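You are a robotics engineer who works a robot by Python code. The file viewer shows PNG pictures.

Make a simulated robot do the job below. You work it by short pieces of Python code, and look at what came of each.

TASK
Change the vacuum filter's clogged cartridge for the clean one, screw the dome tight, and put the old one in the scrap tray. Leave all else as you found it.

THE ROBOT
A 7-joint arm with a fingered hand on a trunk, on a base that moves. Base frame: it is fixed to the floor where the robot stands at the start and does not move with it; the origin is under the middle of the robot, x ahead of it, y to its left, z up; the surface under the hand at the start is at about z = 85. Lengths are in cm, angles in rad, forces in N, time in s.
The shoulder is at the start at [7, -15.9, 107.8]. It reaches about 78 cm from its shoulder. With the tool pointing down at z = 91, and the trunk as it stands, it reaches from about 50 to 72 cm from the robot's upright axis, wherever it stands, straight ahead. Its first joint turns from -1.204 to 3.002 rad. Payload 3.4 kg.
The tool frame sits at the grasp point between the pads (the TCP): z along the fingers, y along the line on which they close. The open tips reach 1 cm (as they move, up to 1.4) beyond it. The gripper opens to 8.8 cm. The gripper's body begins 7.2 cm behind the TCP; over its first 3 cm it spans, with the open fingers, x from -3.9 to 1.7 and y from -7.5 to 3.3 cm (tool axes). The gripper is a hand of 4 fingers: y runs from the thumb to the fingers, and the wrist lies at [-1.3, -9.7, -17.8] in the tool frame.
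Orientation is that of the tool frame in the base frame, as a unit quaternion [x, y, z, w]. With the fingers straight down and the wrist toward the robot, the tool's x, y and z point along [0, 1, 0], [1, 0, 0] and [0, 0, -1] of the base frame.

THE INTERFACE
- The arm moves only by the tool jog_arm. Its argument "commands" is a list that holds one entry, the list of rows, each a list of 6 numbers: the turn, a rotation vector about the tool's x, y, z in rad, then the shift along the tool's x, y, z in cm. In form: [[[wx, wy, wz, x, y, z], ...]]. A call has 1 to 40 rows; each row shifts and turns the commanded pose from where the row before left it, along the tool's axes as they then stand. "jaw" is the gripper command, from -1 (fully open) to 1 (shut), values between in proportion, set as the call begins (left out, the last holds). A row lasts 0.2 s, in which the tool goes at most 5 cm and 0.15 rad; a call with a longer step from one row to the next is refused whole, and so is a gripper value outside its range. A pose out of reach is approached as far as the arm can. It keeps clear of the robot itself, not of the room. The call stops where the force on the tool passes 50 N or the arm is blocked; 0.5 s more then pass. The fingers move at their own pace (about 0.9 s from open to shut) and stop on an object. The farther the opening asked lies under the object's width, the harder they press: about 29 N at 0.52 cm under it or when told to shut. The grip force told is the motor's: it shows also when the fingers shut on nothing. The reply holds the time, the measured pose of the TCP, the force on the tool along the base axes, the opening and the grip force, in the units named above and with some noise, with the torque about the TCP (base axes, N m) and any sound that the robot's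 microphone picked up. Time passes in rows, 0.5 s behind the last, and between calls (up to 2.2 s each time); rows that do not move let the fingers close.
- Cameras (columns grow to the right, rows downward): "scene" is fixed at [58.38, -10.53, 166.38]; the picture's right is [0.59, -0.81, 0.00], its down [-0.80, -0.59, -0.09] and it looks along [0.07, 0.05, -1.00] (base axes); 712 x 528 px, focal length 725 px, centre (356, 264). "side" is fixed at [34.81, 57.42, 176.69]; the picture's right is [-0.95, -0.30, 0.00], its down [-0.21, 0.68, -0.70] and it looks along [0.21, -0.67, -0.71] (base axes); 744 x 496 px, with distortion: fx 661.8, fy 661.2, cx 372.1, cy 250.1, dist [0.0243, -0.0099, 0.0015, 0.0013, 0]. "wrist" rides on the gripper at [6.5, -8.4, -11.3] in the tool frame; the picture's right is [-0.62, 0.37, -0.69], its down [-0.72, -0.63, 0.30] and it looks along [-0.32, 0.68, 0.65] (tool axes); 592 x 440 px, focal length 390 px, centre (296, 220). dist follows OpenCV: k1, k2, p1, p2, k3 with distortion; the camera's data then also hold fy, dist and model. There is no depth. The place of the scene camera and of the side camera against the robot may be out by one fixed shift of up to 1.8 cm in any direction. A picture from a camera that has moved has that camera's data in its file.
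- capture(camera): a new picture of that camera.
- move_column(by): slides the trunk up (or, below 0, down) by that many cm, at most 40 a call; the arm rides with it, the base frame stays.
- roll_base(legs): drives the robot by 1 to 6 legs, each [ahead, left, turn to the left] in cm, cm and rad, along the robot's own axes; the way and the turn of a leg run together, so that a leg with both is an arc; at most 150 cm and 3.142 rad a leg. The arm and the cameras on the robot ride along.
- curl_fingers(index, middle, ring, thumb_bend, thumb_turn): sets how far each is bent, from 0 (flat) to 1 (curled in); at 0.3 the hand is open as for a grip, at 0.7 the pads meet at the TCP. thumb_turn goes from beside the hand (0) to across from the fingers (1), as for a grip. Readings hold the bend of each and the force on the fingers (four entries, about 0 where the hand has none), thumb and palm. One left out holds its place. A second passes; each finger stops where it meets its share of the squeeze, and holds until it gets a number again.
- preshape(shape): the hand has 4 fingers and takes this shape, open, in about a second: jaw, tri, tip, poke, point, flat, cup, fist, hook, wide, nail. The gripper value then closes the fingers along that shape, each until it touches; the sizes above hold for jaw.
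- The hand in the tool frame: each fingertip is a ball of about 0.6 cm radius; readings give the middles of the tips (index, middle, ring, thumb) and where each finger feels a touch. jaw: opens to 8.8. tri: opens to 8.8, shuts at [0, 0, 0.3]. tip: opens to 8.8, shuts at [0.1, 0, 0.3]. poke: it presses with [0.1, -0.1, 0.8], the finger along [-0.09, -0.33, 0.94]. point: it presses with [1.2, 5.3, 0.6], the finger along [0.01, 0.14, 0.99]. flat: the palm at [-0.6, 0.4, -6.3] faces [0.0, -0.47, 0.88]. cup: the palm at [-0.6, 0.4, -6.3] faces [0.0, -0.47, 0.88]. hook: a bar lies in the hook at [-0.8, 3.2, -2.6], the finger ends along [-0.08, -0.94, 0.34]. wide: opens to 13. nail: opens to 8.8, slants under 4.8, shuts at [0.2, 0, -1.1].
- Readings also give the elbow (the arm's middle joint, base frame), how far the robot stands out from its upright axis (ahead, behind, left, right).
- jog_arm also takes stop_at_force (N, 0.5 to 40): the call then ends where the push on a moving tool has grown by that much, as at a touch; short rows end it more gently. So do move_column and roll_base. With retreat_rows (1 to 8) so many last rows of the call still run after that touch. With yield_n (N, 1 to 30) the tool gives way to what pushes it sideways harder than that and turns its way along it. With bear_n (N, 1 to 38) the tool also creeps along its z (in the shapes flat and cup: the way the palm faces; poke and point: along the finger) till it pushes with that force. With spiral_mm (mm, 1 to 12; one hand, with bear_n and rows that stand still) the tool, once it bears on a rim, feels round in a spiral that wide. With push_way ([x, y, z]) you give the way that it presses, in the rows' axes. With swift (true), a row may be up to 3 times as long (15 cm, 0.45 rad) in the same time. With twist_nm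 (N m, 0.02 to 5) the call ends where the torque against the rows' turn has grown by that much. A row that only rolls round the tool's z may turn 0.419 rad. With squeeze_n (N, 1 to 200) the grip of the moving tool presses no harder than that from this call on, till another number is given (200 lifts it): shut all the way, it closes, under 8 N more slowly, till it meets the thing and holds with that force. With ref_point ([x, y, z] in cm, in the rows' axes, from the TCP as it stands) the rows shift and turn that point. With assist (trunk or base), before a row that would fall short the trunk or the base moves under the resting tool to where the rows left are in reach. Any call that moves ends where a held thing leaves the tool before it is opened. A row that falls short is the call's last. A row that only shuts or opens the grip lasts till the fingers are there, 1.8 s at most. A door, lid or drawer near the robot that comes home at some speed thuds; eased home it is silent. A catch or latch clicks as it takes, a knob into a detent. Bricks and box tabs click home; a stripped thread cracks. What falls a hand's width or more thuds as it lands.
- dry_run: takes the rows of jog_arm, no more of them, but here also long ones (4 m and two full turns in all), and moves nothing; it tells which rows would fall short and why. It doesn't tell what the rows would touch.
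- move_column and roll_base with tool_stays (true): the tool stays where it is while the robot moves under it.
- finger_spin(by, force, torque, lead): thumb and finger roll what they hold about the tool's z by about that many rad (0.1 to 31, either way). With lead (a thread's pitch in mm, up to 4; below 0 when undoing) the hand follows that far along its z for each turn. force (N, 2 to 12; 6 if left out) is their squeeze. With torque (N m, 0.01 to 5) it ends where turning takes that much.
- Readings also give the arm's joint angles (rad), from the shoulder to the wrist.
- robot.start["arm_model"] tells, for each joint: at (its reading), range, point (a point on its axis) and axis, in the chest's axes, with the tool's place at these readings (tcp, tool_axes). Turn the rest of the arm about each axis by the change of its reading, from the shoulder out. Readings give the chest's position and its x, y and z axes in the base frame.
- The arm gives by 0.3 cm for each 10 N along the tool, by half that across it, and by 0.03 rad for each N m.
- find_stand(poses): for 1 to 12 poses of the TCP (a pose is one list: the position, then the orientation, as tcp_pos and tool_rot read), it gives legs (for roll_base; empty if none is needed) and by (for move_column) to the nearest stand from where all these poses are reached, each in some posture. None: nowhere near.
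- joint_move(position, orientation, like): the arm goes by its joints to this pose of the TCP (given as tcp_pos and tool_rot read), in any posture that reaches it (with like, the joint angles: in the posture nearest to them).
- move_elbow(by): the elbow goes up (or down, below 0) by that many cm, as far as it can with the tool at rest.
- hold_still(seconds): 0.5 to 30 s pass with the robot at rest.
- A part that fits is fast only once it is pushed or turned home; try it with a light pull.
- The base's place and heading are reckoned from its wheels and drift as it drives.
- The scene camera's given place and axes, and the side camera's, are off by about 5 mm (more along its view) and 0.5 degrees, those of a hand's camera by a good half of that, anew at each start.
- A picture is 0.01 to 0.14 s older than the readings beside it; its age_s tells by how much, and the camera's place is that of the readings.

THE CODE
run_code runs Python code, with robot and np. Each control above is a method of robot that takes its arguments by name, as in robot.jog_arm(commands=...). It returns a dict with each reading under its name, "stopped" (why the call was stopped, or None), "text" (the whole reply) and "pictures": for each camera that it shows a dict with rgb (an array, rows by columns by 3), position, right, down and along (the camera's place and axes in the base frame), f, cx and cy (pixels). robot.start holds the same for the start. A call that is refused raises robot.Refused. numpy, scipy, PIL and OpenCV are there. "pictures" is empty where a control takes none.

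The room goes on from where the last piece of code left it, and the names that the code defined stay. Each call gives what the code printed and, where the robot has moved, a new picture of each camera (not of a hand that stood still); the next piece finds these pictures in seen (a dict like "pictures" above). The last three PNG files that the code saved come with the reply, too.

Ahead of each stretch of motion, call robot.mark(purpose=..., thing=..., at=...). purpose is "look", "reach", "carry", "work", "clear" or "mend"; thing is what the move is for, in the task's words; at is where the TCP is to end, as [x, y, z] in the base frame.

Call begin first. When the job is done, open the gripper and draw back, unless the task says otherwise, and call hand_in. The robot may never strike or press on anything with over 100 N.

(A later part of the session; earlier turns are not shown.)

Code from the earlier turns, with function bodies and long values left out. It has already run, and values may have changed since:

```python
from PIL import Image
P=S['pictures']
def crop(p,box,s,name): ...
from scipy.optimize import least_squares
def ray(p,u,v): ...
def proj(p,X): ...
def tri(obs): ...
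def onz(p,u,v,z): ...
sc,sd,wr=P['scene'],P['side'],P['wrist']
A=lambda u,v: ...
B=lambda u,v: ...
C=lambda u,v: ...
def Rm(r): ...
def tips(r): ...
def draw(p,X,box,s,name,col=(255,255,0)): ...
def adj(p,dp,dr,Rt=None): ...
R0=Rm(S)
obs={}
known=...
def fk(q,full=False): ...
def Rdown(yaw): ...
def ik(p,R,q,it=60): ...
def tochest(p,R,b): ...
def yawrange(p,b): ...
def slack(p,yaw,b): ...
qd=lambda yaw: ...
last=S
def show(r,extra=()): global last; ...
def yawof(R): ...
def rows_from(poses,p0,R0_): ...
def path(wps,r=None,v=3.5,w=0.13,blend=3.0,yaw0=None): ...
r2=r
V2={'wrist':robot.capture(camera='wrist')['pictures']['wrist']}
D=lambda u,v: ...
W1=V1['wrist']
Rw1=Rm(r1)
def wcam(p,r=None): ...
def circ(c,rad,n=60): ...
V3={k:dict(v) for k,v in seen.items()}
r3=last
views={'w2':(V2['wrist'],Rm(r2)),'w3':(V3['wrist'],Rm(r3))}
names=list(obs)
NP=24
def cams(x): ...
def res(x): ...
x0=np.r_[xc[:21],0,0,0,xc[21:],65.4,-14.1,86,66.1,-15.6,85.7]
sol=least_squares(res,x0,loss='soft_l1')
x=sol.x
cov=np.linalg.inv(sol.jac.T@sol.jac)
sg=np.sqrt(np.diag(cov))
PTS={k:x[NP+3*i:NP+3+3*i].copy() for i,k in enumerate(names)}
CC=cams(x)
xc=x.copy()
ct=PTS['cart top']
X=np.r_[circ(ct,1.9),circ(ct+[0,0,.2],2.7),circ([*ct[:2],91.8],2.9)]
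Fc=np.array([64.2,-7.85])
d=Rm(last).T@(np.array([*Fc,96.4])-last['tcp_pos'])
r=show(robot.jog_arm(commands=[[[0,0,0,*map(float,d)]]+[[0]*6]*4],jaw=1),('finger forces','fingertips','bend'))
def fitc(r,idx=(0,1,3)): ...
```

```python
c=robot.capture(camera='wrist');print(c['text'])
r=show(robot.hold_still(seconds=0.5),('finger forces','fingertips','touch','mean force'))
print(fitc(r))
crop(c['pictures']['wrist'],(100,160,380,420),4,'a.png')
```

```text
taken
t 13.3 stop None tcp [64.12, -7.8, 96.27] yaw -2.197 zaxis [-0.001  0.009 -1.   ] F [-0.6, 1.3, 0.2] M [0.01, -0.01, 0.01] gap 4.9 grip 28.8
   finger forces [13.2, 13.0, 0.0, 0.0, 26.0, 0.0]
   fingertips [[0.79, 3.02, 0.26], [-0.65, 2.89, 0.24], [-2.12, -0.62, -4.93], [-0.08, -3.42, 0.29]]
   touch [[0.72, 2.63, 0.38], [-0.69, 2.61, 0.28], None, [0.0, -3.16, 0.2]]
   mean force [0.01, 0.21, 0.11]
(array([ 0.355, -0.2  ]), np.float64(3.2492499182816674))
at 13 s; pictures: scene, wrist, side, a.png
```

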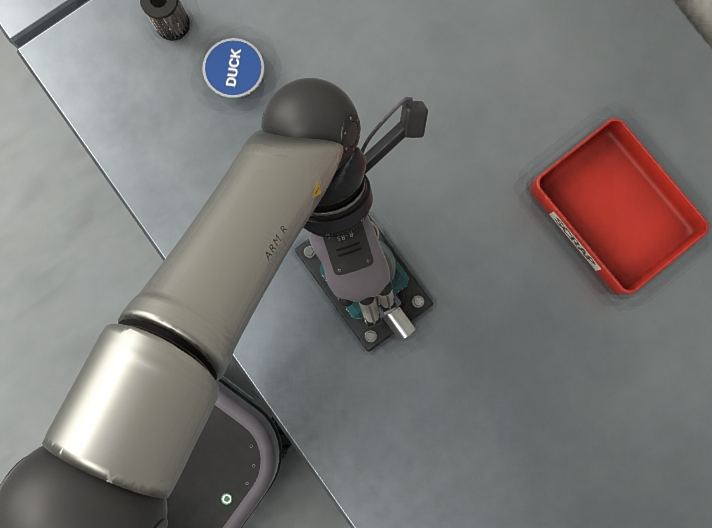

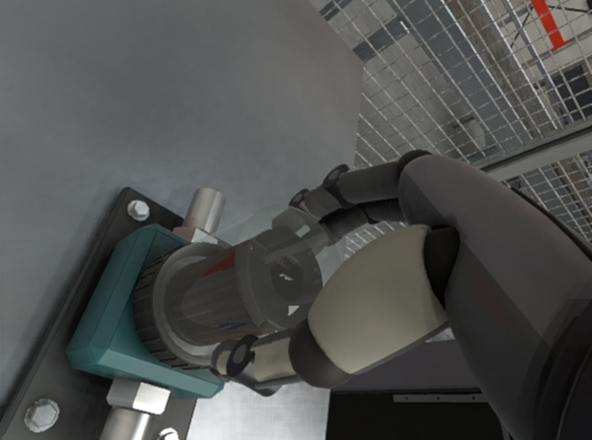

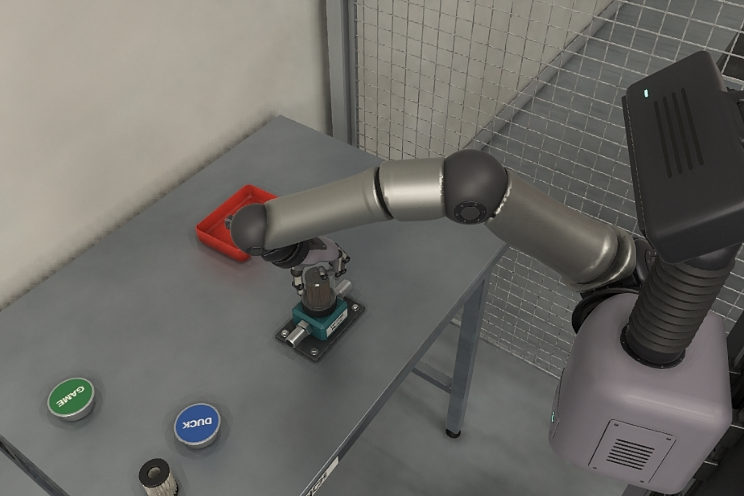

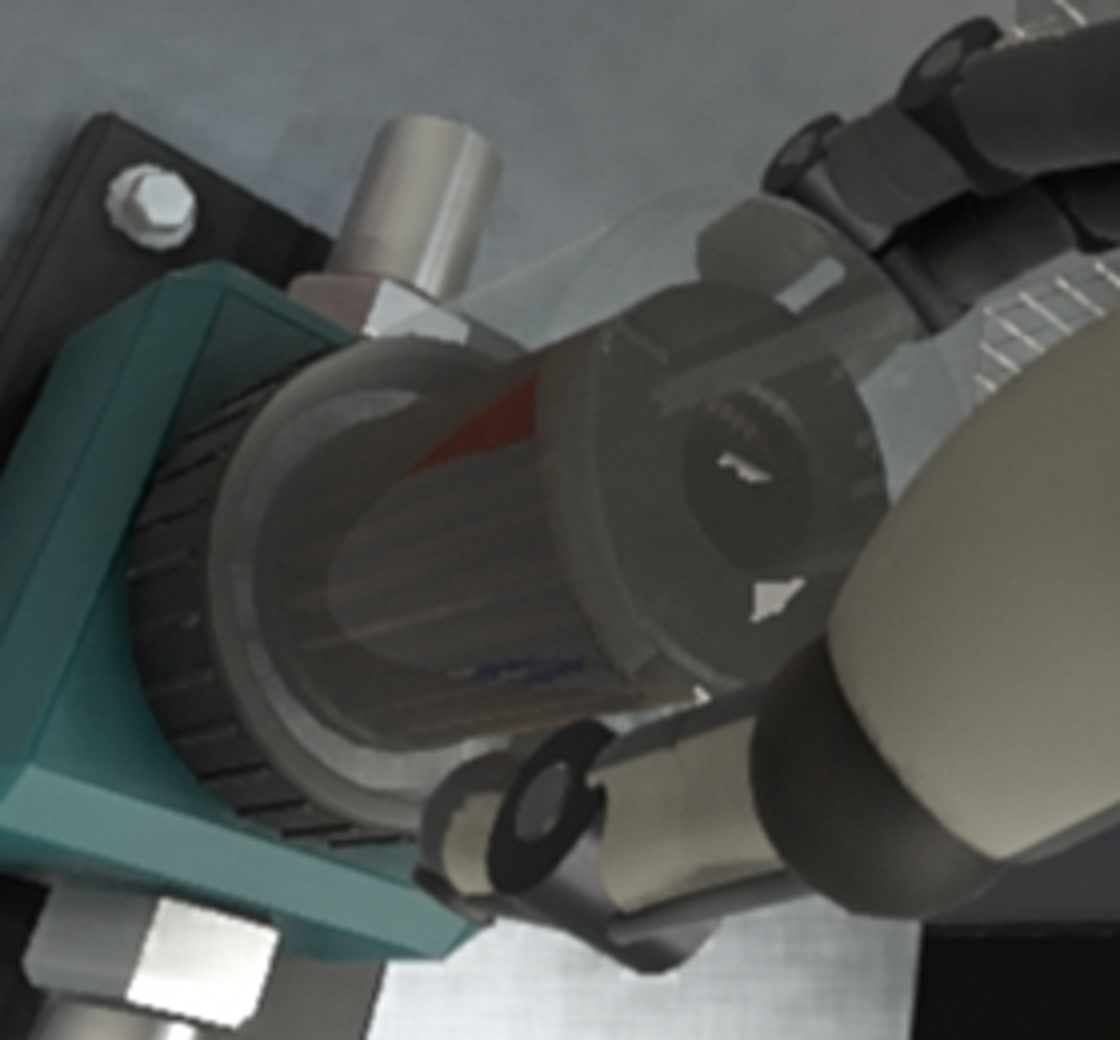

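```python
robot.mark(purpose='work',thing='dome',at=[64.2,-7.8,96.6])
def turnrows(total,vmax=0.28,ramp=(0.3,0.6),end=(0.6,0.3)):
    n=max(0,int(np.ceil(abs(total)/vmax-sum(ramp)-sum(end))))
    v=np.array(list(ramp)+[1]*n+list(end));v=v/v.sum()*total
    return [[0,0,float(a),0,0,0] for a in v]
REF=[0.1,-0.2,0]
r=show(robot.jog_arm(commands=[turnrows(-2.2,0.22,ramp=(.2,.4,.7))],ref_point=REF,bear_n=3,push_way=[0,0,-1]),('finger forces','fingertips','touch'))
print(r['text'])
```

```text
t 16.4 stop None tcp [64.59, -7.97, 96.29] yaw 0.000 zaxis [ 0.     0.003 -1.   ] F [0.6, -2.2, -2.7] M [-0.03, 0.04, -0.08] gap 4.12 grip 29.6
   finger forces [14.1, 15.1, 0.0, 0.0, 27.3, 0.0]
   fingertips [[0.82, 2.84, 0.32], [-0.81, 2.79, 0.48], [-2.08, -0.32, -5.46], [-0.07, -3.42, 0.2]]
   touch [[0.72, 2.65, 0.4], [-0.68, 2.46, 0.37], None, [-0.03, -3.12, 0.14]]
t: 16.4
tcp_pos: [64.59, -7.97, 96.29]
tool_rot: [0.707, 0.707, 0.001, -0.001]
ft_force: [0.6, -2.2, -2.7]
ft_torque: [-0.03, 0.04, -0.08]
finger_gap: 4.12
grasp_force: 29.6
shape: tri
bend: [0.49, 0.5, 1.0, 0.54, 1.0]
finger forces: [14.1, 15.1, 0.0, 0.0, 27.3, 0.0]
fingertips: [[0.82, 2.84, 0.32], [-0.81, 2.79, 0.48], [-2.08, -0.32, -5.46], [-0.07, -3.42, 0.2]]
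touch: [[0.72, 2.65, 0.4], [-0.68, 2.46, 0.37], -, [-0.03, -3.12, 0.14]]
joint angles: [2.761, 0.232, 0.195, 2.007, -1.203, -0.309, 1.089]
elbow: [32.54, -16.61, 132.26]
joints allow a turn about the tool's z of: [3.142, -3.316]
trunk travel left (down, up): [-70.0, 14.0]
robot x, y, heading: [12.84, 5.43, -0.002]
stands out: [57.3, 25.7, 26.1, 27.9]
chest position: [12.93, 5.01, 107.55]
chest axes: [[1.0, 0.0006, -0.0012], [-0.0006, 1.0, 0.0014], [0.0012, -0.0014, 1.0]]
at 16 s; pictures: scene, wrist, side
```

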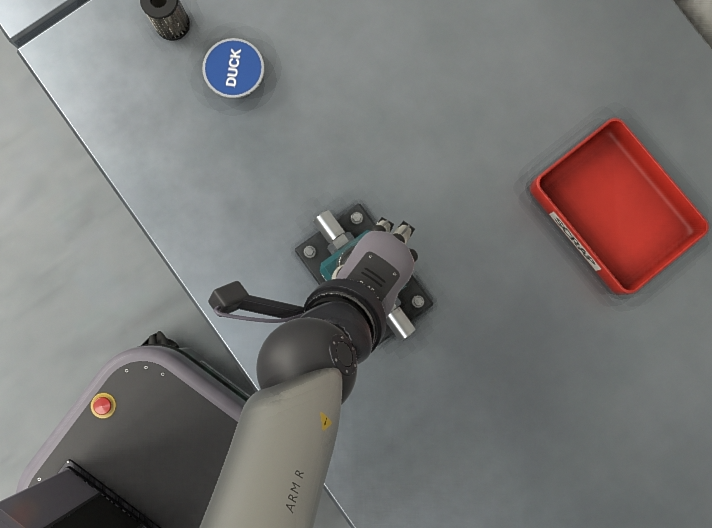

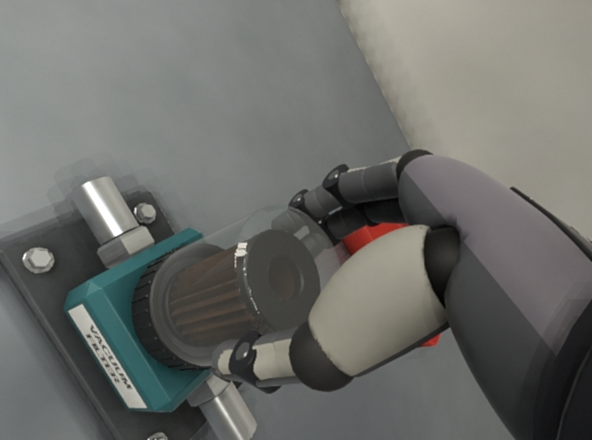

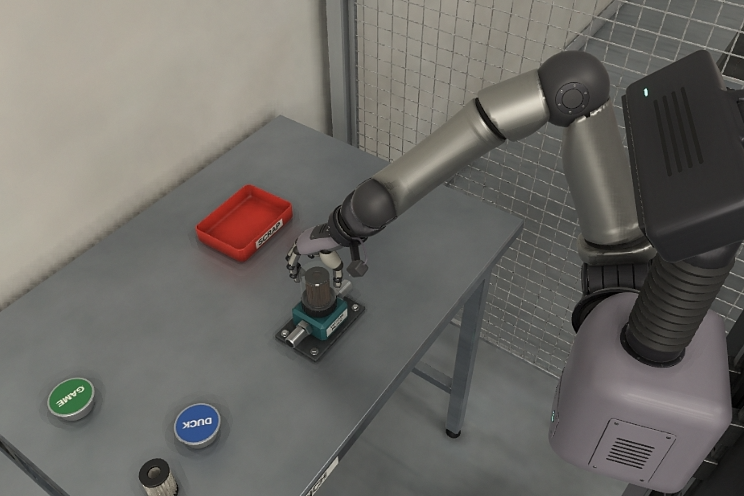

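```python
V4={k:dict(v) for k,v in seen.items()};r4=last
rows=turnrows(-2.6,0.28)
print(robot.dry_run(commands=[rows])['text'])
r=show(robot.jog_arm(commands=[rows],ref_point=REF,bear_n=3,push_way=[0,0,-1]),('finger forces','fingertips','touch','joint angles'))
print(r['text'])
```

```text
every row is in reach
fingertips at the last pose, as now bent (base frame): [[61.6, -7.0, 96.1], [62.6, -5.7, 96.0], [65.9, -6.2, 101.9], [67.5, -9.5, 96.2]]
t 19.3 stop None tcp [64.37, -7.44, 96.43] yaw 2.602 zaxis [-0.004  0.011 -1.   ] F [3.1, 0.9, -2.9] M [-0.03, -0.06, -0.04] gap 4.15 grip 28.6
   finger forces [15.0, 14.0, 0.1, 0.0, 28.4, 0.0]
   fingertips [[0.58, 2.92, 0.32], [-0.88, 2.66, 0.32], [-2.08, -0.32, -5.46], [0.15, -3.48, 0.33]]
   touch [[0.56, 2.57, 0.27], [-0.77, 2.39, 0.27], None, [0.08, -3.12, 0.21]]
   joint angles [1.897, 0.449, 1.121, 0.93, -0.607, -1.88, -2.129]
t: 19.3
tcp_pos: [64.37, -7.44, 96.43]
tool_rot: [-0.493, 0.87, 0.006, 0.001]
ft_force: [3.1, 0.9, -2.9]
ft_torque: [-0.03, -0.06, -0.04]
finger_gap: 4.15
grasp_force: 28.6
shape: tri
bend: [0.49, 0.51, 1.0, 0.54, 0.99]
finger forces: [15.0, 14.0, 0.1, 0.0, 28.4, 0.0]
fingertips: [[0.58, 2.92, 0.32], [-0.88, 2.66, 0.32], [-2.08, -0.32, -5.46], [0.15, -3.48, 0.33]]
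touch: [[0.56, 2.57, 0.27], [-0.77, 2.39, 0.27], -, [0.08, -3.12, 0.21]]
joint angles: [1.897, 0.449, 1.121, 0.93, -0.607, -1.88, -2.129]
elbow: [45.41, -20.38, 115.04]
joints allow a turn about the tool's z of: [3.491, -0.873]
trunk travel left (down, up): [-70.0, 14.0]
robot x, y, heading: [12.84, 5.43, -0.002]
stands out: [66.2, 25.7, 26.1, 33.0]
chest position: [13.08, 5.05, 107.59]
chest axes: [[1.0, 0.0006, -0.0022], [-0.0006, 1.0, 0.0007], [0.0022, -0.0007, 1.0]]
at 19 s; pictures: scene, wrist, side
```

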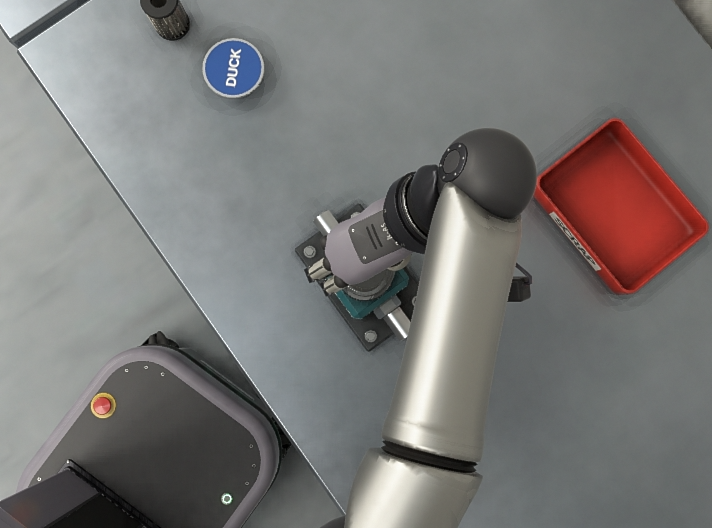

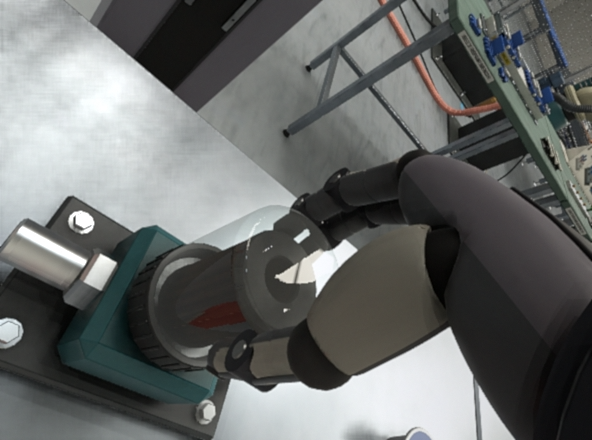

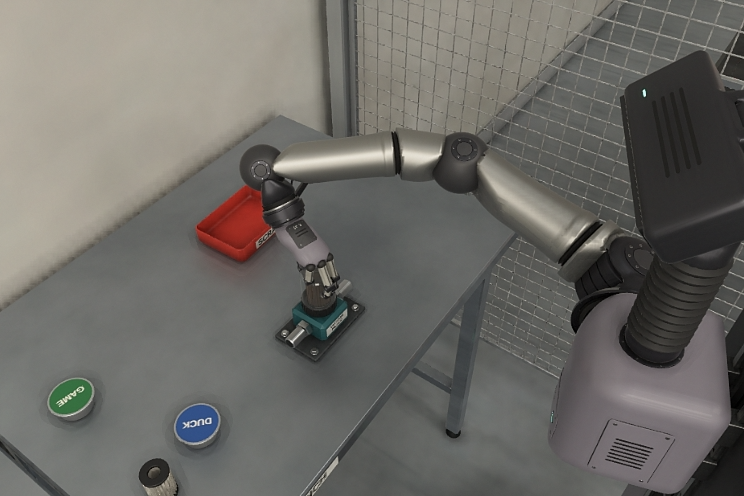

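```python
V5={k:dict(v) for k,v in seen.items()};r5=last
Z=[[0,0,0,0,0,0]]
r=show(robot.jog_arm(commands=[Z+turnrows(4.8,0.41,ramp=(.5,),end=(.5,))],ref_point=REF,jaw=-0.85),('finger forces','joint angles'))
if r['stopped'] is None:
    r=show(robot.jog_arm(commands=[Z],jaw=1),('finger forces','fingertips','touch'))
```

```text
t 23.9 stop None tcp [64.19, -7.71, 96.59] yaw -2.197 zaxis [-0.003 -0.001 -1.   ] F [0.5, -0.6, 0.6] M [0.02, 0.01, -0.05] gap 7.89 grip 0.0
   finger forces [0.1, 0.1, 0.1, 0.0, 0.0, 0.0]
   joint angles [2.33, -0.209, 0.105, 1.185, -0.349, -1.627, 2.477]
t 26.5 stop None tcp [64.17, -7.73, 96.61] yaw -2.195 zaxis [ 0.001  0.002 -1.   ] F [-0.4, 0.2, -0.6] M [0.01, 0.01, 0.03] gap 5.35 grip 28.9
   finger forces [12.8, 14.0, 0.1, 0.1, 25.9, 0.0]
   fingertips [[0.71, 2.89, 0.23], [-0.77, 2.74, 0.25], [-2.1, -0.56, -5.21], [-0.11, -3.48, 0.19]]
   touch [[0.66, 2.59, 0.28], [-0.91, 2.49, 0.36], None, [0.04, -3.08, 0.25]]
at 27 s; pictures: scene, wrist, side
```

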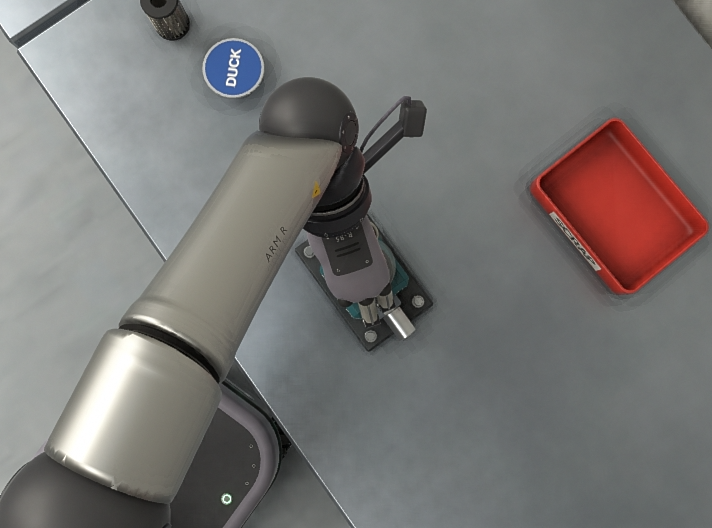

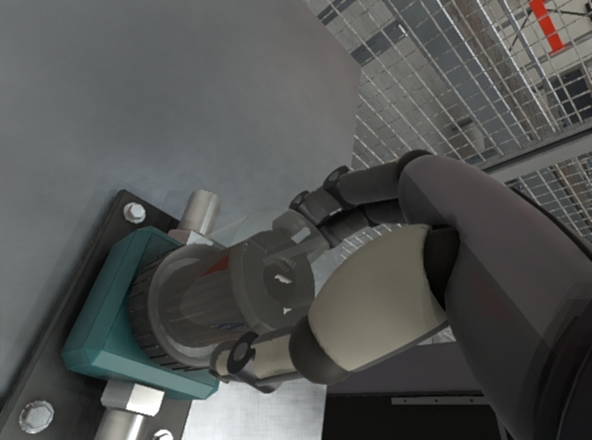

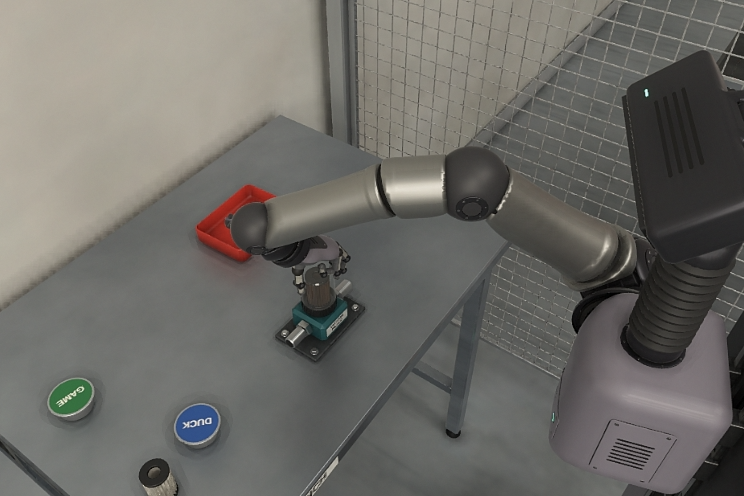

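```python
z0=last['tcp_pos'][2]
r=show(robot.jog_arm(commands=[turnrows(-2.4,0.3,ramp=(.4,.7),end=(.5,))],ref_point=REF,bear_n=3,push_way=[0,0,-1]),('finger forces','fingertips'))
if r['stopped'] is None and r['tcp_pos'][2]-z0<0.45 and r['ft_force'][2]<-1.8:
    r=show(robot.jog_arm(commands=[turnrows(-2.4,0.3,ramp=(.5,),end=(.5,))],ref_point=REF,bear_n=3,push_way=[0,0,-1]),('finger forces','fingertips'))
print(r['text'])
```

```text
t 29.1 stop None tcp [64.71, -7.99, 96.61] yaw 0.210 zaxis [ 0.004 -0.001 -1.   ] F [2.1, -3.2, -2.8] M [0.06, 0.0, -0.06] gap 5.33 grip 28.9
   finger forces [12.4, 15.5, 0.0, 0.1, 25.4, 0.0]
   fingertips [[0.71, 2.89, 0.23], [-0.92, 2.69, 0.3], [-2.15, -0.43, -5.44], [-0.23, -3.4, 0.33]]
t 31.4 stop None tcp [64.34, -7.51, 96.83] yaw 2.605 zaxis [ 0.004  0.009 -1.   ] F [3.2, 2.5, -2.1] M [0.0, -0.02, -0.05] gap 5.24 grip 28.7
   finger forces [12.6, 13.8, 0.1, 0.0, 26.3, 0.0]
   fingertips [[0.65, 2.92, 0.25], [-0.92, 2.69, 0.3], [-2.15, -0.43, -5.44], [-0.21, -3.43, 0.37]]
t: 31.4
tcp_pos: [64.34, -7.51, 96.83]
tool_rot: [-0.494, 0.869, 0.003, 0.004]
ft_force: [3.2, 2.5, -2.1]
ft_torque: [0.0, -0.02, -0.05]
finger_gap: 5.24
grasp_force: 28.7
shape: tri
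bend: [0.49, 0.51, 1.0, 0.45, 1.0]
finger forces: [12.6, 13.8, 0.1, 0.0, 26.3, 0.0]
fingertips: [[0.65, 2.92, 0.25], [-0.92, 2.69, 0.3], [-2.15, -0.43, -5.44], [-0.21, -3.43, 0.37]]
touch: [[0.51, 2.56, 0.29], [-0.97, 2.45, 0.29], -, [-0.12, -3.24, 0.36]]
joint angles: [1.904, 0.452, 1.122, 0.939, -0.611, -1.878, -2.128]
elbow: [44.99, -20.78, 114.99]
joints allow a turn about the tool's z of: [3.665, -0.873]
trunk travel left (down, up): [-69.9, 14.1]
robot x, y, heading: [12.84, 5.43, -0.002]
stands out: [66.1, 25.7, 26.1, 33.1]
chest position: [13.1, 5.11, 107.67]
chest axes: [[1.0, 0.0005, -0.0021], [-0.0005, 1.0, 0.0004], [0.0021, -0.0004, 1.0]]
at 31 s; pictures: scene, wrist, side
```

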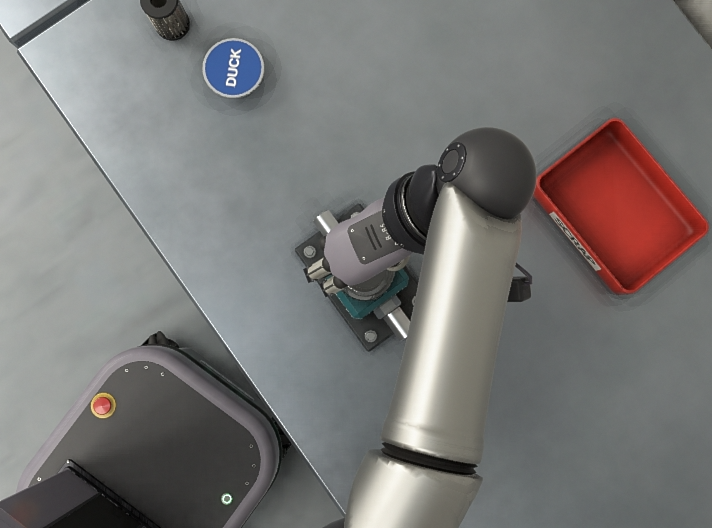

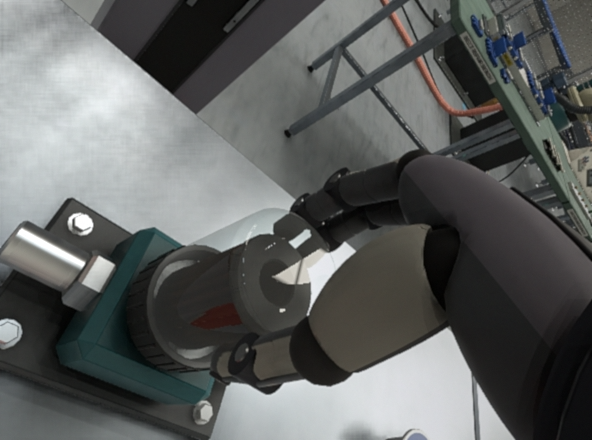

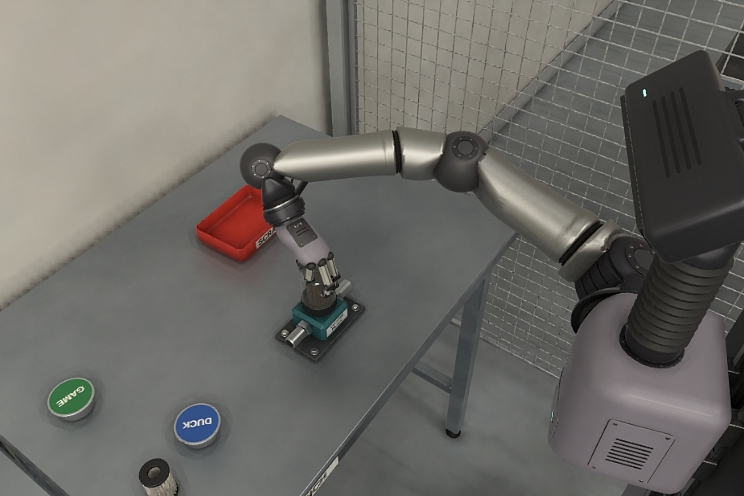

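```python
V6={k:dict(v) for k,v in seen.items()};r6=last
crop(V5['wrist'],(40,190,340,420),3.5,'a.png')
crop(V6['wrist'],(40,190,340,420),3.5,'b.png')
ims=[np.array(Image.fromarray(v['rgb']).crop((290,270,350,330)).resize((480,480),Image.BICUBIC)) for v in(P['side'],V5['side'],V6['side'])]
Image.fromarray(np.clip(255*(np.hstack(ims)/255)**.6,0,255).astype(np.uint8)).save('c.png')
```

```text
at 31 s; pictures: a.png, b.png, c.png
```

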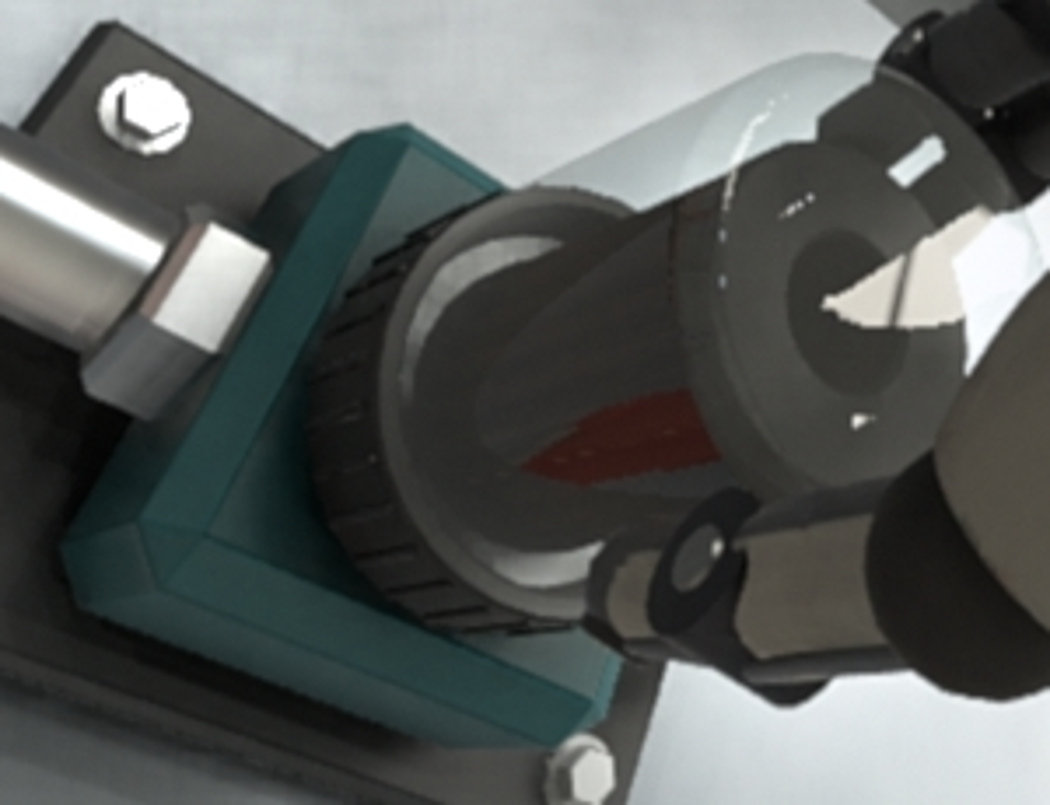

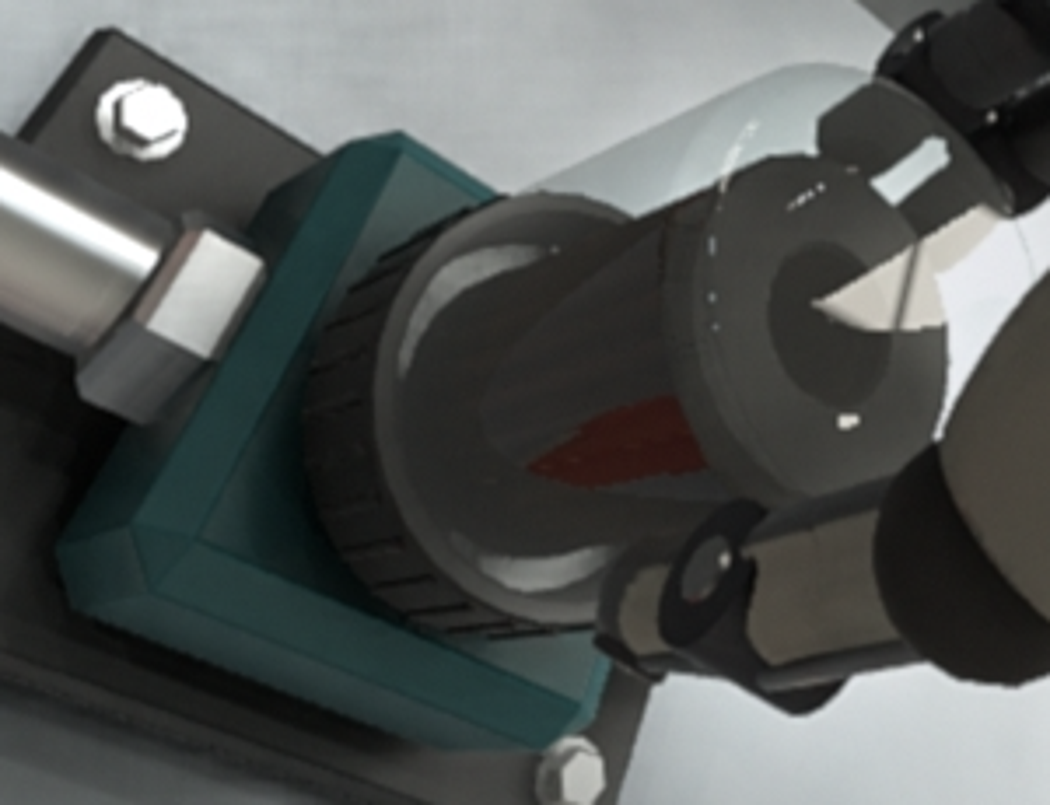

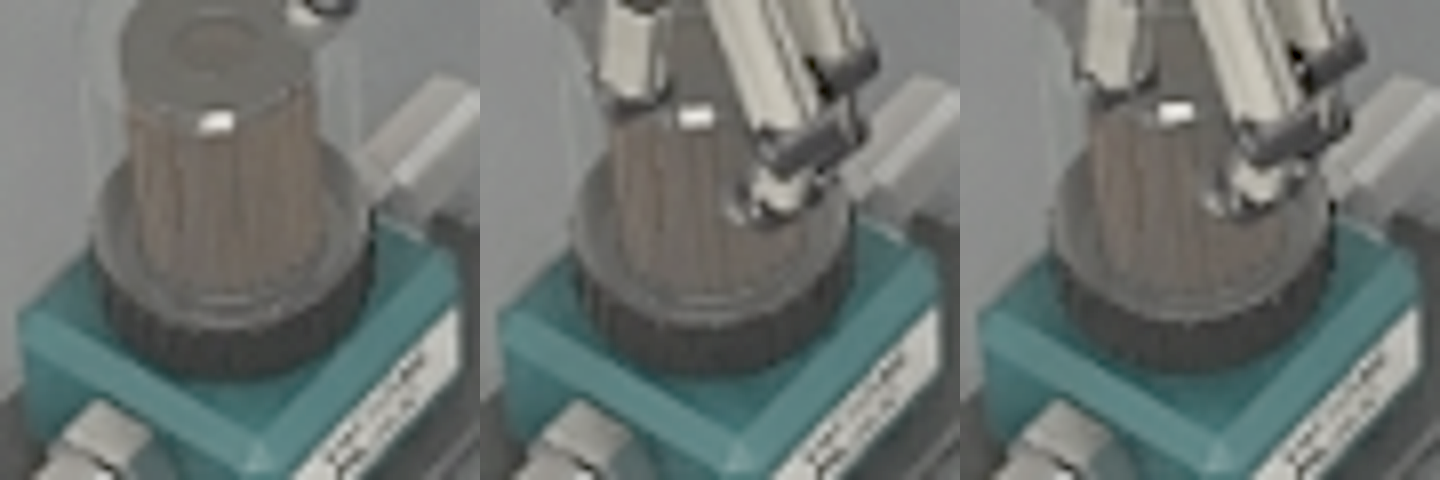

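```python
rows=turnrows(4.8,0.41,ramp=(.5,),end=(.5,))
for row in rows: row[5]=0.25/len(rows)
r=show(robot.jog_arm(commands=[Z+rows],ref_point=REF,jaw=-0.85),('finger forces',))
assert r['stopped'] is None
r=show(robot.jog_arm(commands=[Z],jaw=1),('finger forces','fingertips'))
z0=last['tcp_pos'][2]
r=show(robot.jog_arm(commands=[turnrows(-2.4,0.3,ramp=(.4,.7),end=(.5,))],ref_point=REF,bear_n=4,push_way=[0,0,-1]),('finger forces','fingertips'))
if r['stopped'] is None and r['tcp_pos'][2]-z0<0.45 and r['ft_force'][2]<-2.2:
    r=show(robot.jog_arm(commands=[turnrows(-2.4,0.3,ramp=(.5,),end=(.5,))],ref_point=REF,bear_n=4,push_way=[0,0,-1]),('finger forces','fingertips'))
print(r['text'])
```

```text
t 36.1 stop None tcp [64.23, -7.72, 96.74] yaw -2.204 zaxis [ 0.001  0.002 -1.   ] F [0.0, -0.9, 0.5] M [-0.01, 0.01, 0.01] gap 7.98 grip 0.0
   finger forces [0.0, 0.0, 0.0, 0.1, 0.0, 0.0]
t 38.3 stop None tcp [64.2, -7.53, 96.69] yaw -2.197 zaxis [ 0.004  0.005 -1.   ] F [1.9, 1.7, -0.7] M [0.06, -0.05, -0.01] gap 5.2 grip 29.2
   finger forces [7.9, 17.3, 0.0, 0.1, 27.6, 0.0]
   fingertips [[0.69, 3.28, 0.54], [-0.58, 2.93, 0.29], [-2.13, -0.64, -5.12], [0.13, -3.19, 0.26]]
t 41.0 stop None tcp [64.46, -7.89, 96.65] yaw 0.205 zaxis [ 0.  0. -1.] F [-1.1, -0.8, -3.0] M [-0.02, 0.11, -0.06] gap 4.95 grip 29.1
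   finger forces [7.0, 17.8, 0.1, 0.1, 26.6, 0.1]
   fingertips [[0.69, 3.28, 0.54], [-0.58, 2.93, 0.29], [-2.14, -0.34, -5.48], [-0.13, -3.19, 0.24]]
t 43.4 stop None tcp [64.55, -7.57, 96.93] yaw 2.595 zaxis [ 0.008  0.007 -1.   ] F [4.9, -0.4, -4.0] M [-0.03, -0.03, -0.04] gap 4.94 grip 29.0
   finger forces [6.6, 17.2, 0.1, 0.0, 27.6, 0.0]
   fingertips [[0.69, 3.28, 0.54], [-0.58, 2.93, 0.29], [-2.14, -0.34, -5.48], [0.09, -3.19, 0.32]]
t: 43.4
tcp_pos: [64.55, -7.57, 96.93]
tool_rot: [-0.49, 0.872, 0.001, 0.005]
ft_force: [4.9, -0.4, -4.0]
ft_torque: [-0.03, -0.03, -0.04]
finger_gap: 4.94
grasp_force: 29.0
shape: tri
bend: [0.43, 0.48, 1.0, 0.55, 0.99]
finger forces: [6.6, 17.2, 0.1, 0.0, 27.6, 0.0]
fingertips: [[0.69, 3.28, 0.54], [-0.58, 2.93, 0.29], [-2.14, -0.34, -5.48], [0.09, -3.19, 0.32]]
touch: [[0.59, 2.84, -1.18], [-0.74, 2.66, 0.34], -, [0.12, -2.92, 0.33]]
joint angles: [1.906, 0.452, 1.122, 0.935, -0.614, -1.876, -2.122]
elbow: [44.88, -20.66, 114.96]
joints allow a turn about the tool's z of: [3.665, -0.698]
trunk travel left (down, up): [-69.9, 14.1]
robot x, y, heading: [12.85, 5.43, -0.002]
stands out: [66.2, 25.7, 26.1, 33.2]
chest position: [13.21, 5.0, 107.61]
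chest axes: [[1.0, 0.0006, -0.0027], [-0.0006, 1.0, 0.0013], [0.0027, -0.0013, 1.0]]
at 43 s; pictures: scene, wrist, side
```

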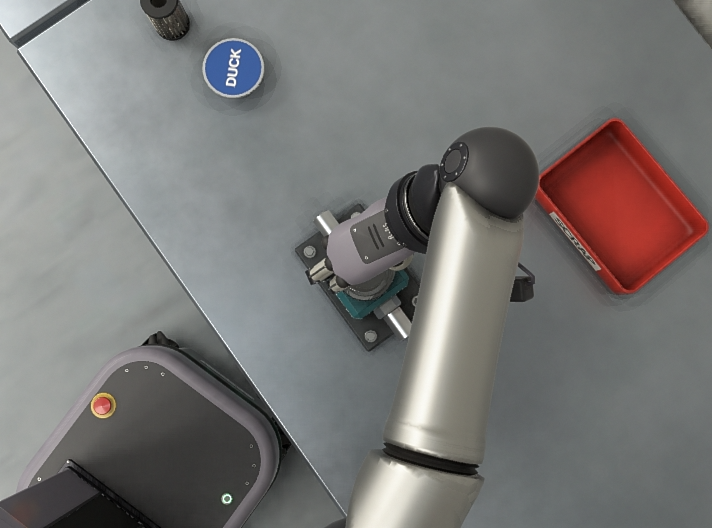

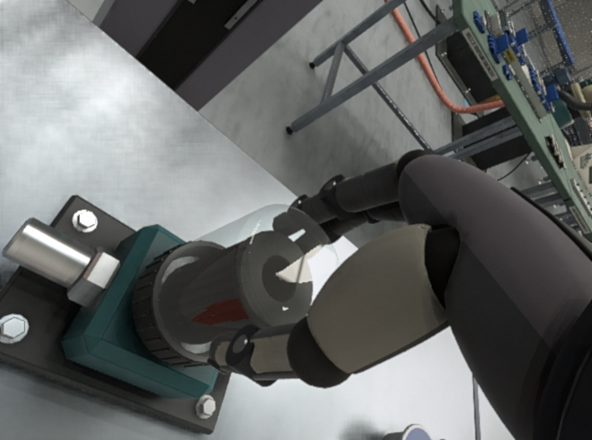

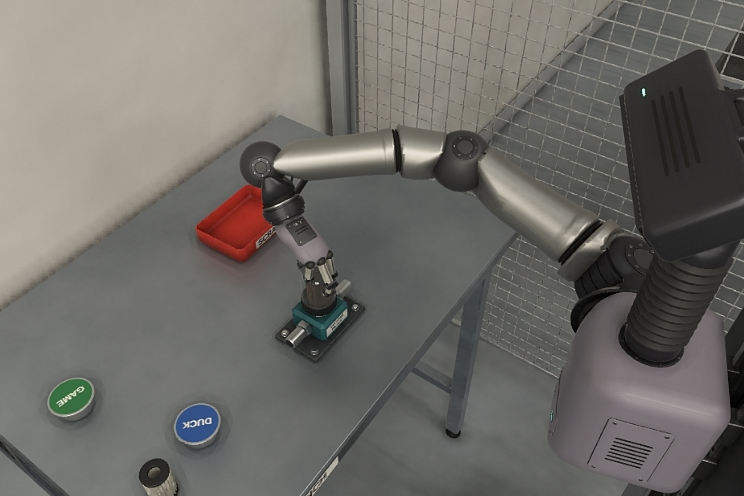

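```python
V7={k:dict(v) for k,v in seen.items()};r7=last
def g(a,gm=.6): return np.clip(255*(a/255)**gm,0,255).astype(np.uint8)
ims=[np.array(Image.fromarray(v['rgb']).crop((290,270,350,330)).resize((400,400),Image.BICUBIC)) for v in(P['side'],V5['side'],V6['side'],V7['side'])]
Image.fromarray(g(np.hstack(ims))).save('c.png')
ims=[np.array(Image.fromarray(v['rgb']).crop((90,210,240,400)).resize((525,665),Image.BICUBIC)) for v in(V5['wrist'],V6['wrist'],V7['wrist'])]
Image.fromarray(g(np.hstack(ims))).save('a.png')
```

```text
at 43 s; pictures: c.png, a.png
```

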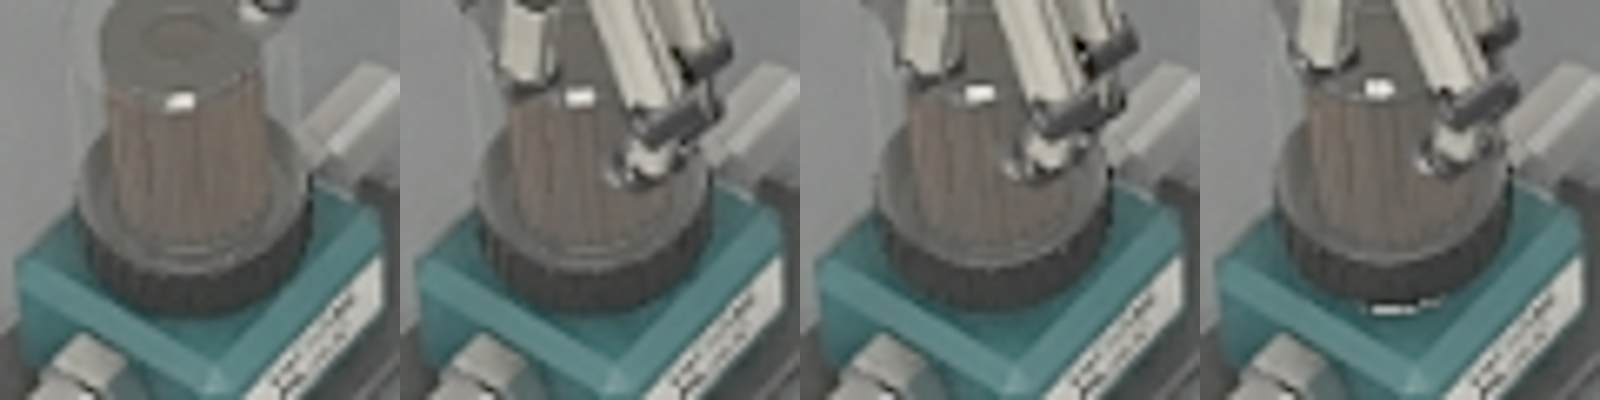

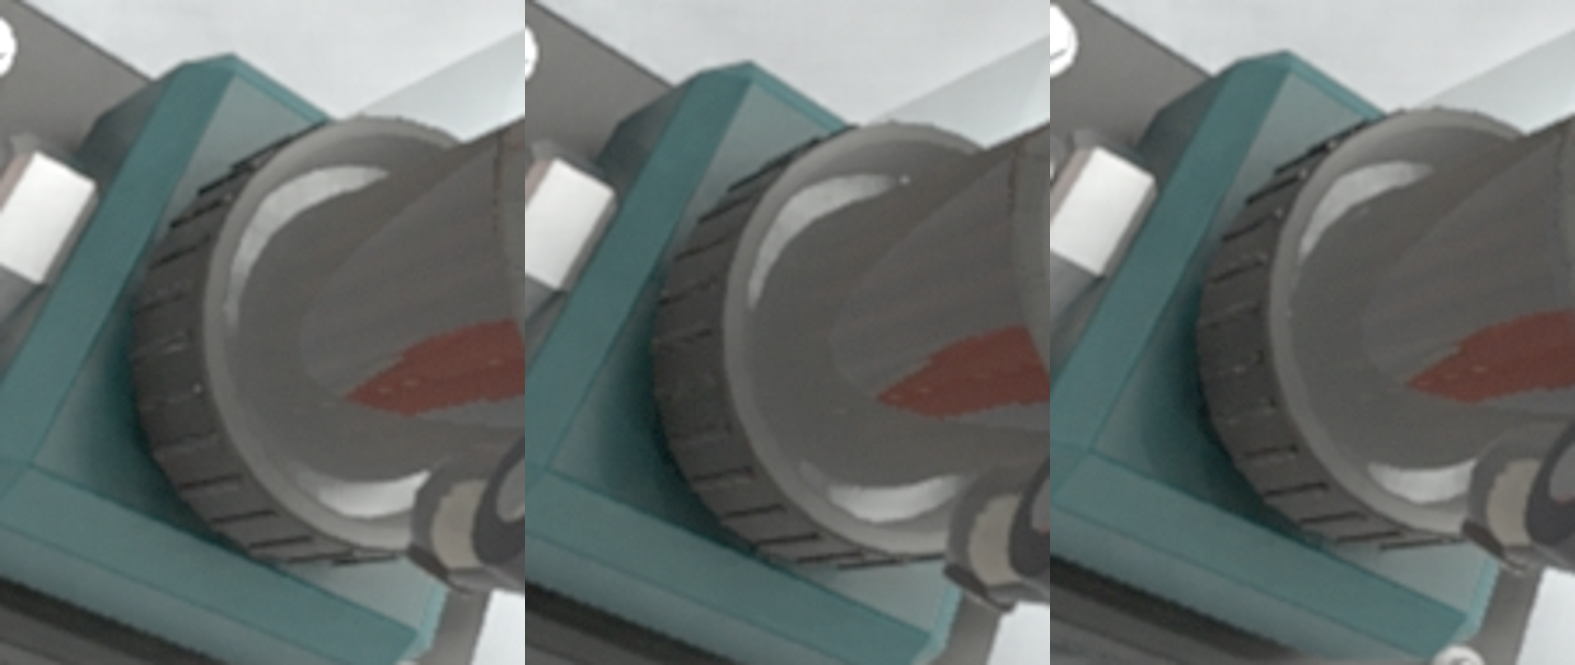

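```python
rows=turnrows(4.8,0.41,ramp=(.5,),end=(.5,))
r=show(robot.jog_arm(commands=[Z+rows],ref_point=REF,jaw=-0.85),('finger forces',))
assert r['stopped'] is None
r=show(robot.jog_arm(commands=[Z],jaw=1),('finger forces','fingertips','touch'))
z0=last['tcp_pos'][2]
r=show(robot.jog_arm(commands=[turnrows(-2.4,0.3,ramp=(.4,.7),end=(.5,))],ref_point=REF,bear_n=4,push_way=[0,0,-1]),('finger forces','fingertips'))
if r['stopped'] is None and r['tcp_pos'][2]-z0<0.45 and r['ft_force'][2]<-2.2:
    r=show(robot.jog_arm(commands=[turnrows(-2.4,0.3,ramp=(.5,),end=(.5,))],ref_point=REF,bear_n=4,push_way=[0,0,-1]),('finger forces','fingertips'))
print(r['text'])
```

```text
t 48.4 stop None tcp [64.12, -7.76, 96.99] yaw -2.204 zaxis [ 0.004  0.001 -1.   ] F [0.3, -0.1, -0.4] M [0.01, 0.02, 0.01] gap 7.85 grip 0.0
   finger forces [0.0, 0.0, 0.0, 0.0, 0.0, 0.0]
t 50.0 stop None tcp [64.14, -7.66, 97.01] yaw -2.201 zaxis [ 0.006  0.    -1.   ] F [0.7, 0.5, 0.0] M [0.03, -0.03, 0.0] gap 4.92 grip 29.2
   finger forces [12.7, 11.4, 0.0, 0.0, 25.1, 0.0]
   fingertips [[0.76, 3.19, 0.28], [-0.77, 3.03, 0.3], [-2.19, -0.52, -4.8], [0.04, -3.29, 0.23]]
   touch [[0.71, 2.82, 0.34], [-0.68, 2.7, 0.23], None, [0.03, -2.96, 0.27]]
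t 52.5 stop None tcp [64.54, -7.88, 97.1] yaw 0.203 zaxis [ 0.005 -0.004 -1.   ] F [0.6, -3.3, -4.5] M [-0.05, 0.09, -0.04] gap 4.2 grip 28.8
   finger forces [14.5, 14.8, 0.0, 0.0, 29.4, 0.0]
   fingertips [[0.76, 3.19, 0.28], [-0.66, 3.05, 0.35], [-2.1, -0.42, -5.46], [-0.21, -3.38, 0.31]]
t 54.9 stop None tcp [64.29, -7.55, 97.34] yaw 2.597 zaxis [ 0.003  0.011 -1.   ] F [1.7, -1.1, 0.2] M [-0.09, -0.13, 0.02] gap 4.2 grip 29.2
   finger forces [13.7, 14.5, 0.1, 0.0, 30.6, 0.1]
   fingertips [[0.7, 2.99, 0.36], [-0.67, 2.9, 0.29], [-2.1, -0.42, -5.46], [0.13, -3.29, 0.33]]
t: 54.9
tcp_pos: [64.29, -7.55, 97.34]
tool_rot: [-0.491, 0.871, 0.004, 0.004]
ft_force: [1.7, -1.1, 0.2]
ft_torque: [-0.09, -0.13, 0.02]
finger_gap: 4.2
grasp_force: 29.2
shape: tri
bend: [0.48, 0.49, 1.0, 0.55, 0.99]
finger forces: [13.7, 14.5, 0.1, 0.0, 30.6, 0.1]
fingertips: [[0.7, 2.99, 0.36], [-0.67, 2.9, 0.29], [-2.1, -0.42, -5.46], [0.13, -3.29, 0.33]]
touch: [[0.72, 2.65, 0.3], [-0.7, 2.6, 0.29], -, [0.04, -2.92, 0.34]]
joint angles: [1.915, 0.449, 1.122, 0.93, -0.606, -1.888, -2.121]
elbow: [45.36, -20.73, 115.35]
joints allow a turn about the tool's z of: [3.665, -0.698]
trunk travel left (down, up): [-69.9, 14.1]
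robot x, y, heading: [12.84, 5.43, -0.002]
stands out: [66.1, 25.7, 26.1, 33.1]
chest position: [13.21, 4.96, 107.51]
chest axes: [[1.0, 0.0004, -0.0017], [-0.0004, 1.0, 0.0012], [0.0017, -0.0012, 1.0]]
at 55 s; pictures: scene, wrist, side
```

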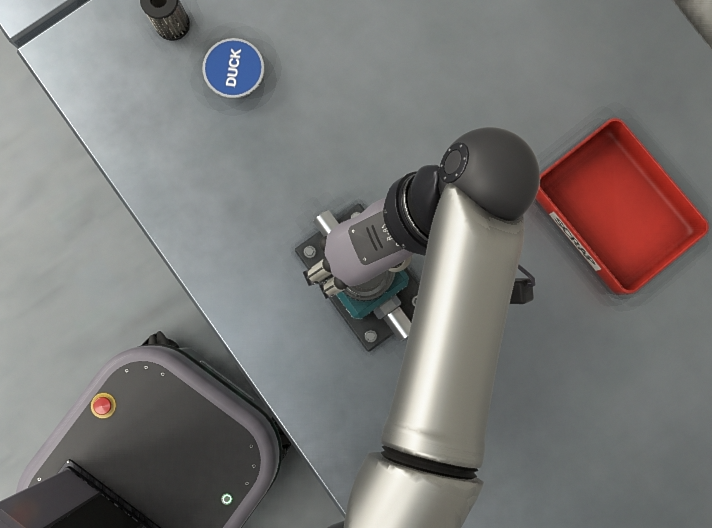

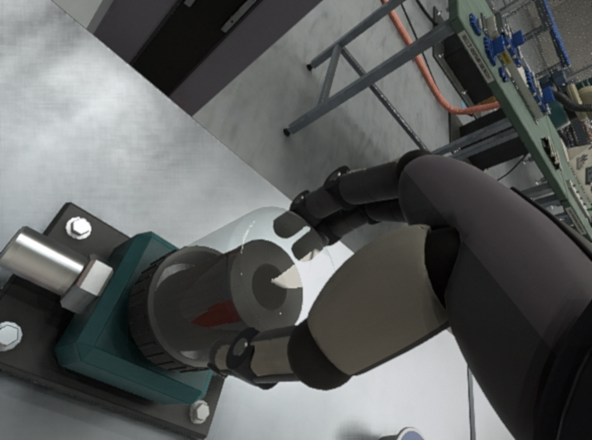

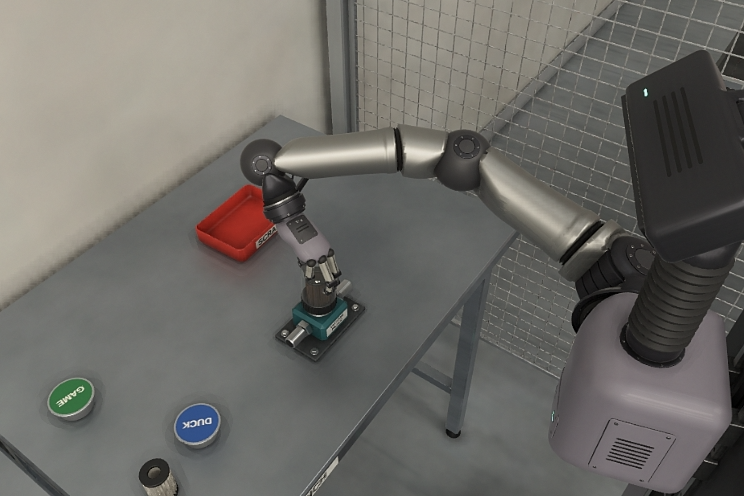

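```python
V8={k:dict(v) for k,v in seen.items()};r8=last
def dry(wps,r=None,yaw0=None):
    r=r or last
    y=yawof(Rm(r)) if yaw0 is None else yaw0;poses=[];p=np.array(r['tcp_pos'])
    for w_ in wps:
        n=max(1,int(np.ceil(abs(w_[3]-y)/.8)))
        for i in range(1,n+1): poses.append((p+(np.array(w_[:3])-p)*i/n,Rdown(y+(w_[3]-y)*i/n)))
        y=w_[3];p=np.array(w_[:3],float)
    t=robot.dry_run(commands=[rows_from(poses,r['tcp_pos'],Rm(r))])['text']
    return '\n'.join(l for l in t.split('\n') if not l.startswith('fingertips'))
print('lift',dry([(64.3,-7.55,106.5,2.6)]))
for bx,by in[(0,0),(3,1),(4,1.5)]:
    print(bx,by)
    print(' tray',dry([(64-bx,-7.6-by,105,0),(85.5-bx,-25-by,100,-.3),(85.5-bx,-25-by,90.5,-.3)]))
    print(' clean',dry([(64-bx,-7.6-by,105,0.5),(74.7-bx,26.9-by,100,.6),(74.7-bx,26.9-by,89.5,.6)]))
    print(' sweep',dry([(64.3-bx,-7.7-by,106,2.6),(64.3-bx,-7.7-by,97,2.6),(64.3-bx,-7.7-by,97,-2.2),(64.3-bx,-7.7-by,97,2.6)]))
```

```text
lift would fall short: row 1 (row 1: joint 6 at its end (1 is at the shoulder); short by 1.0 cm and 0.017 rad; the last pose is in reach with the trunk moved by 5.0 cm; with assist the robot looks for a place from which the rows are in reach)
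0 0
 tray would fall short: row 5 (row 5: the arm is stretched; short by 1.1 cm and 0.017 rad; another posture of the arm reaches the last pose; with assist the robot looks for a place from which the rows are in reach)
 clean would fall short: row 4 (row 4: joint 2 at its end (1 is at the shoulder); short by 1.0 cm and 0.0 rad; another posture of the arm reaches the last pose; with assist the robot looks for a place from which the rows are in reach)
 sweep would fall short: row 6 (row 6: the arm would meet the robot's body; short by 0.0 cm and 0.087 rad; another posture of the arm reaches the last pose; with assist the robot looks for a place from which the rows are in reach)
3 1
 tray every row is in reach
 clean every row is in reach
 sweep every row is in reach
4 1.5
 tray every row is in reach
 clean every row is in reach
 sweep every row is in reach
at 55 s; pictures: scene, wrist, side
```

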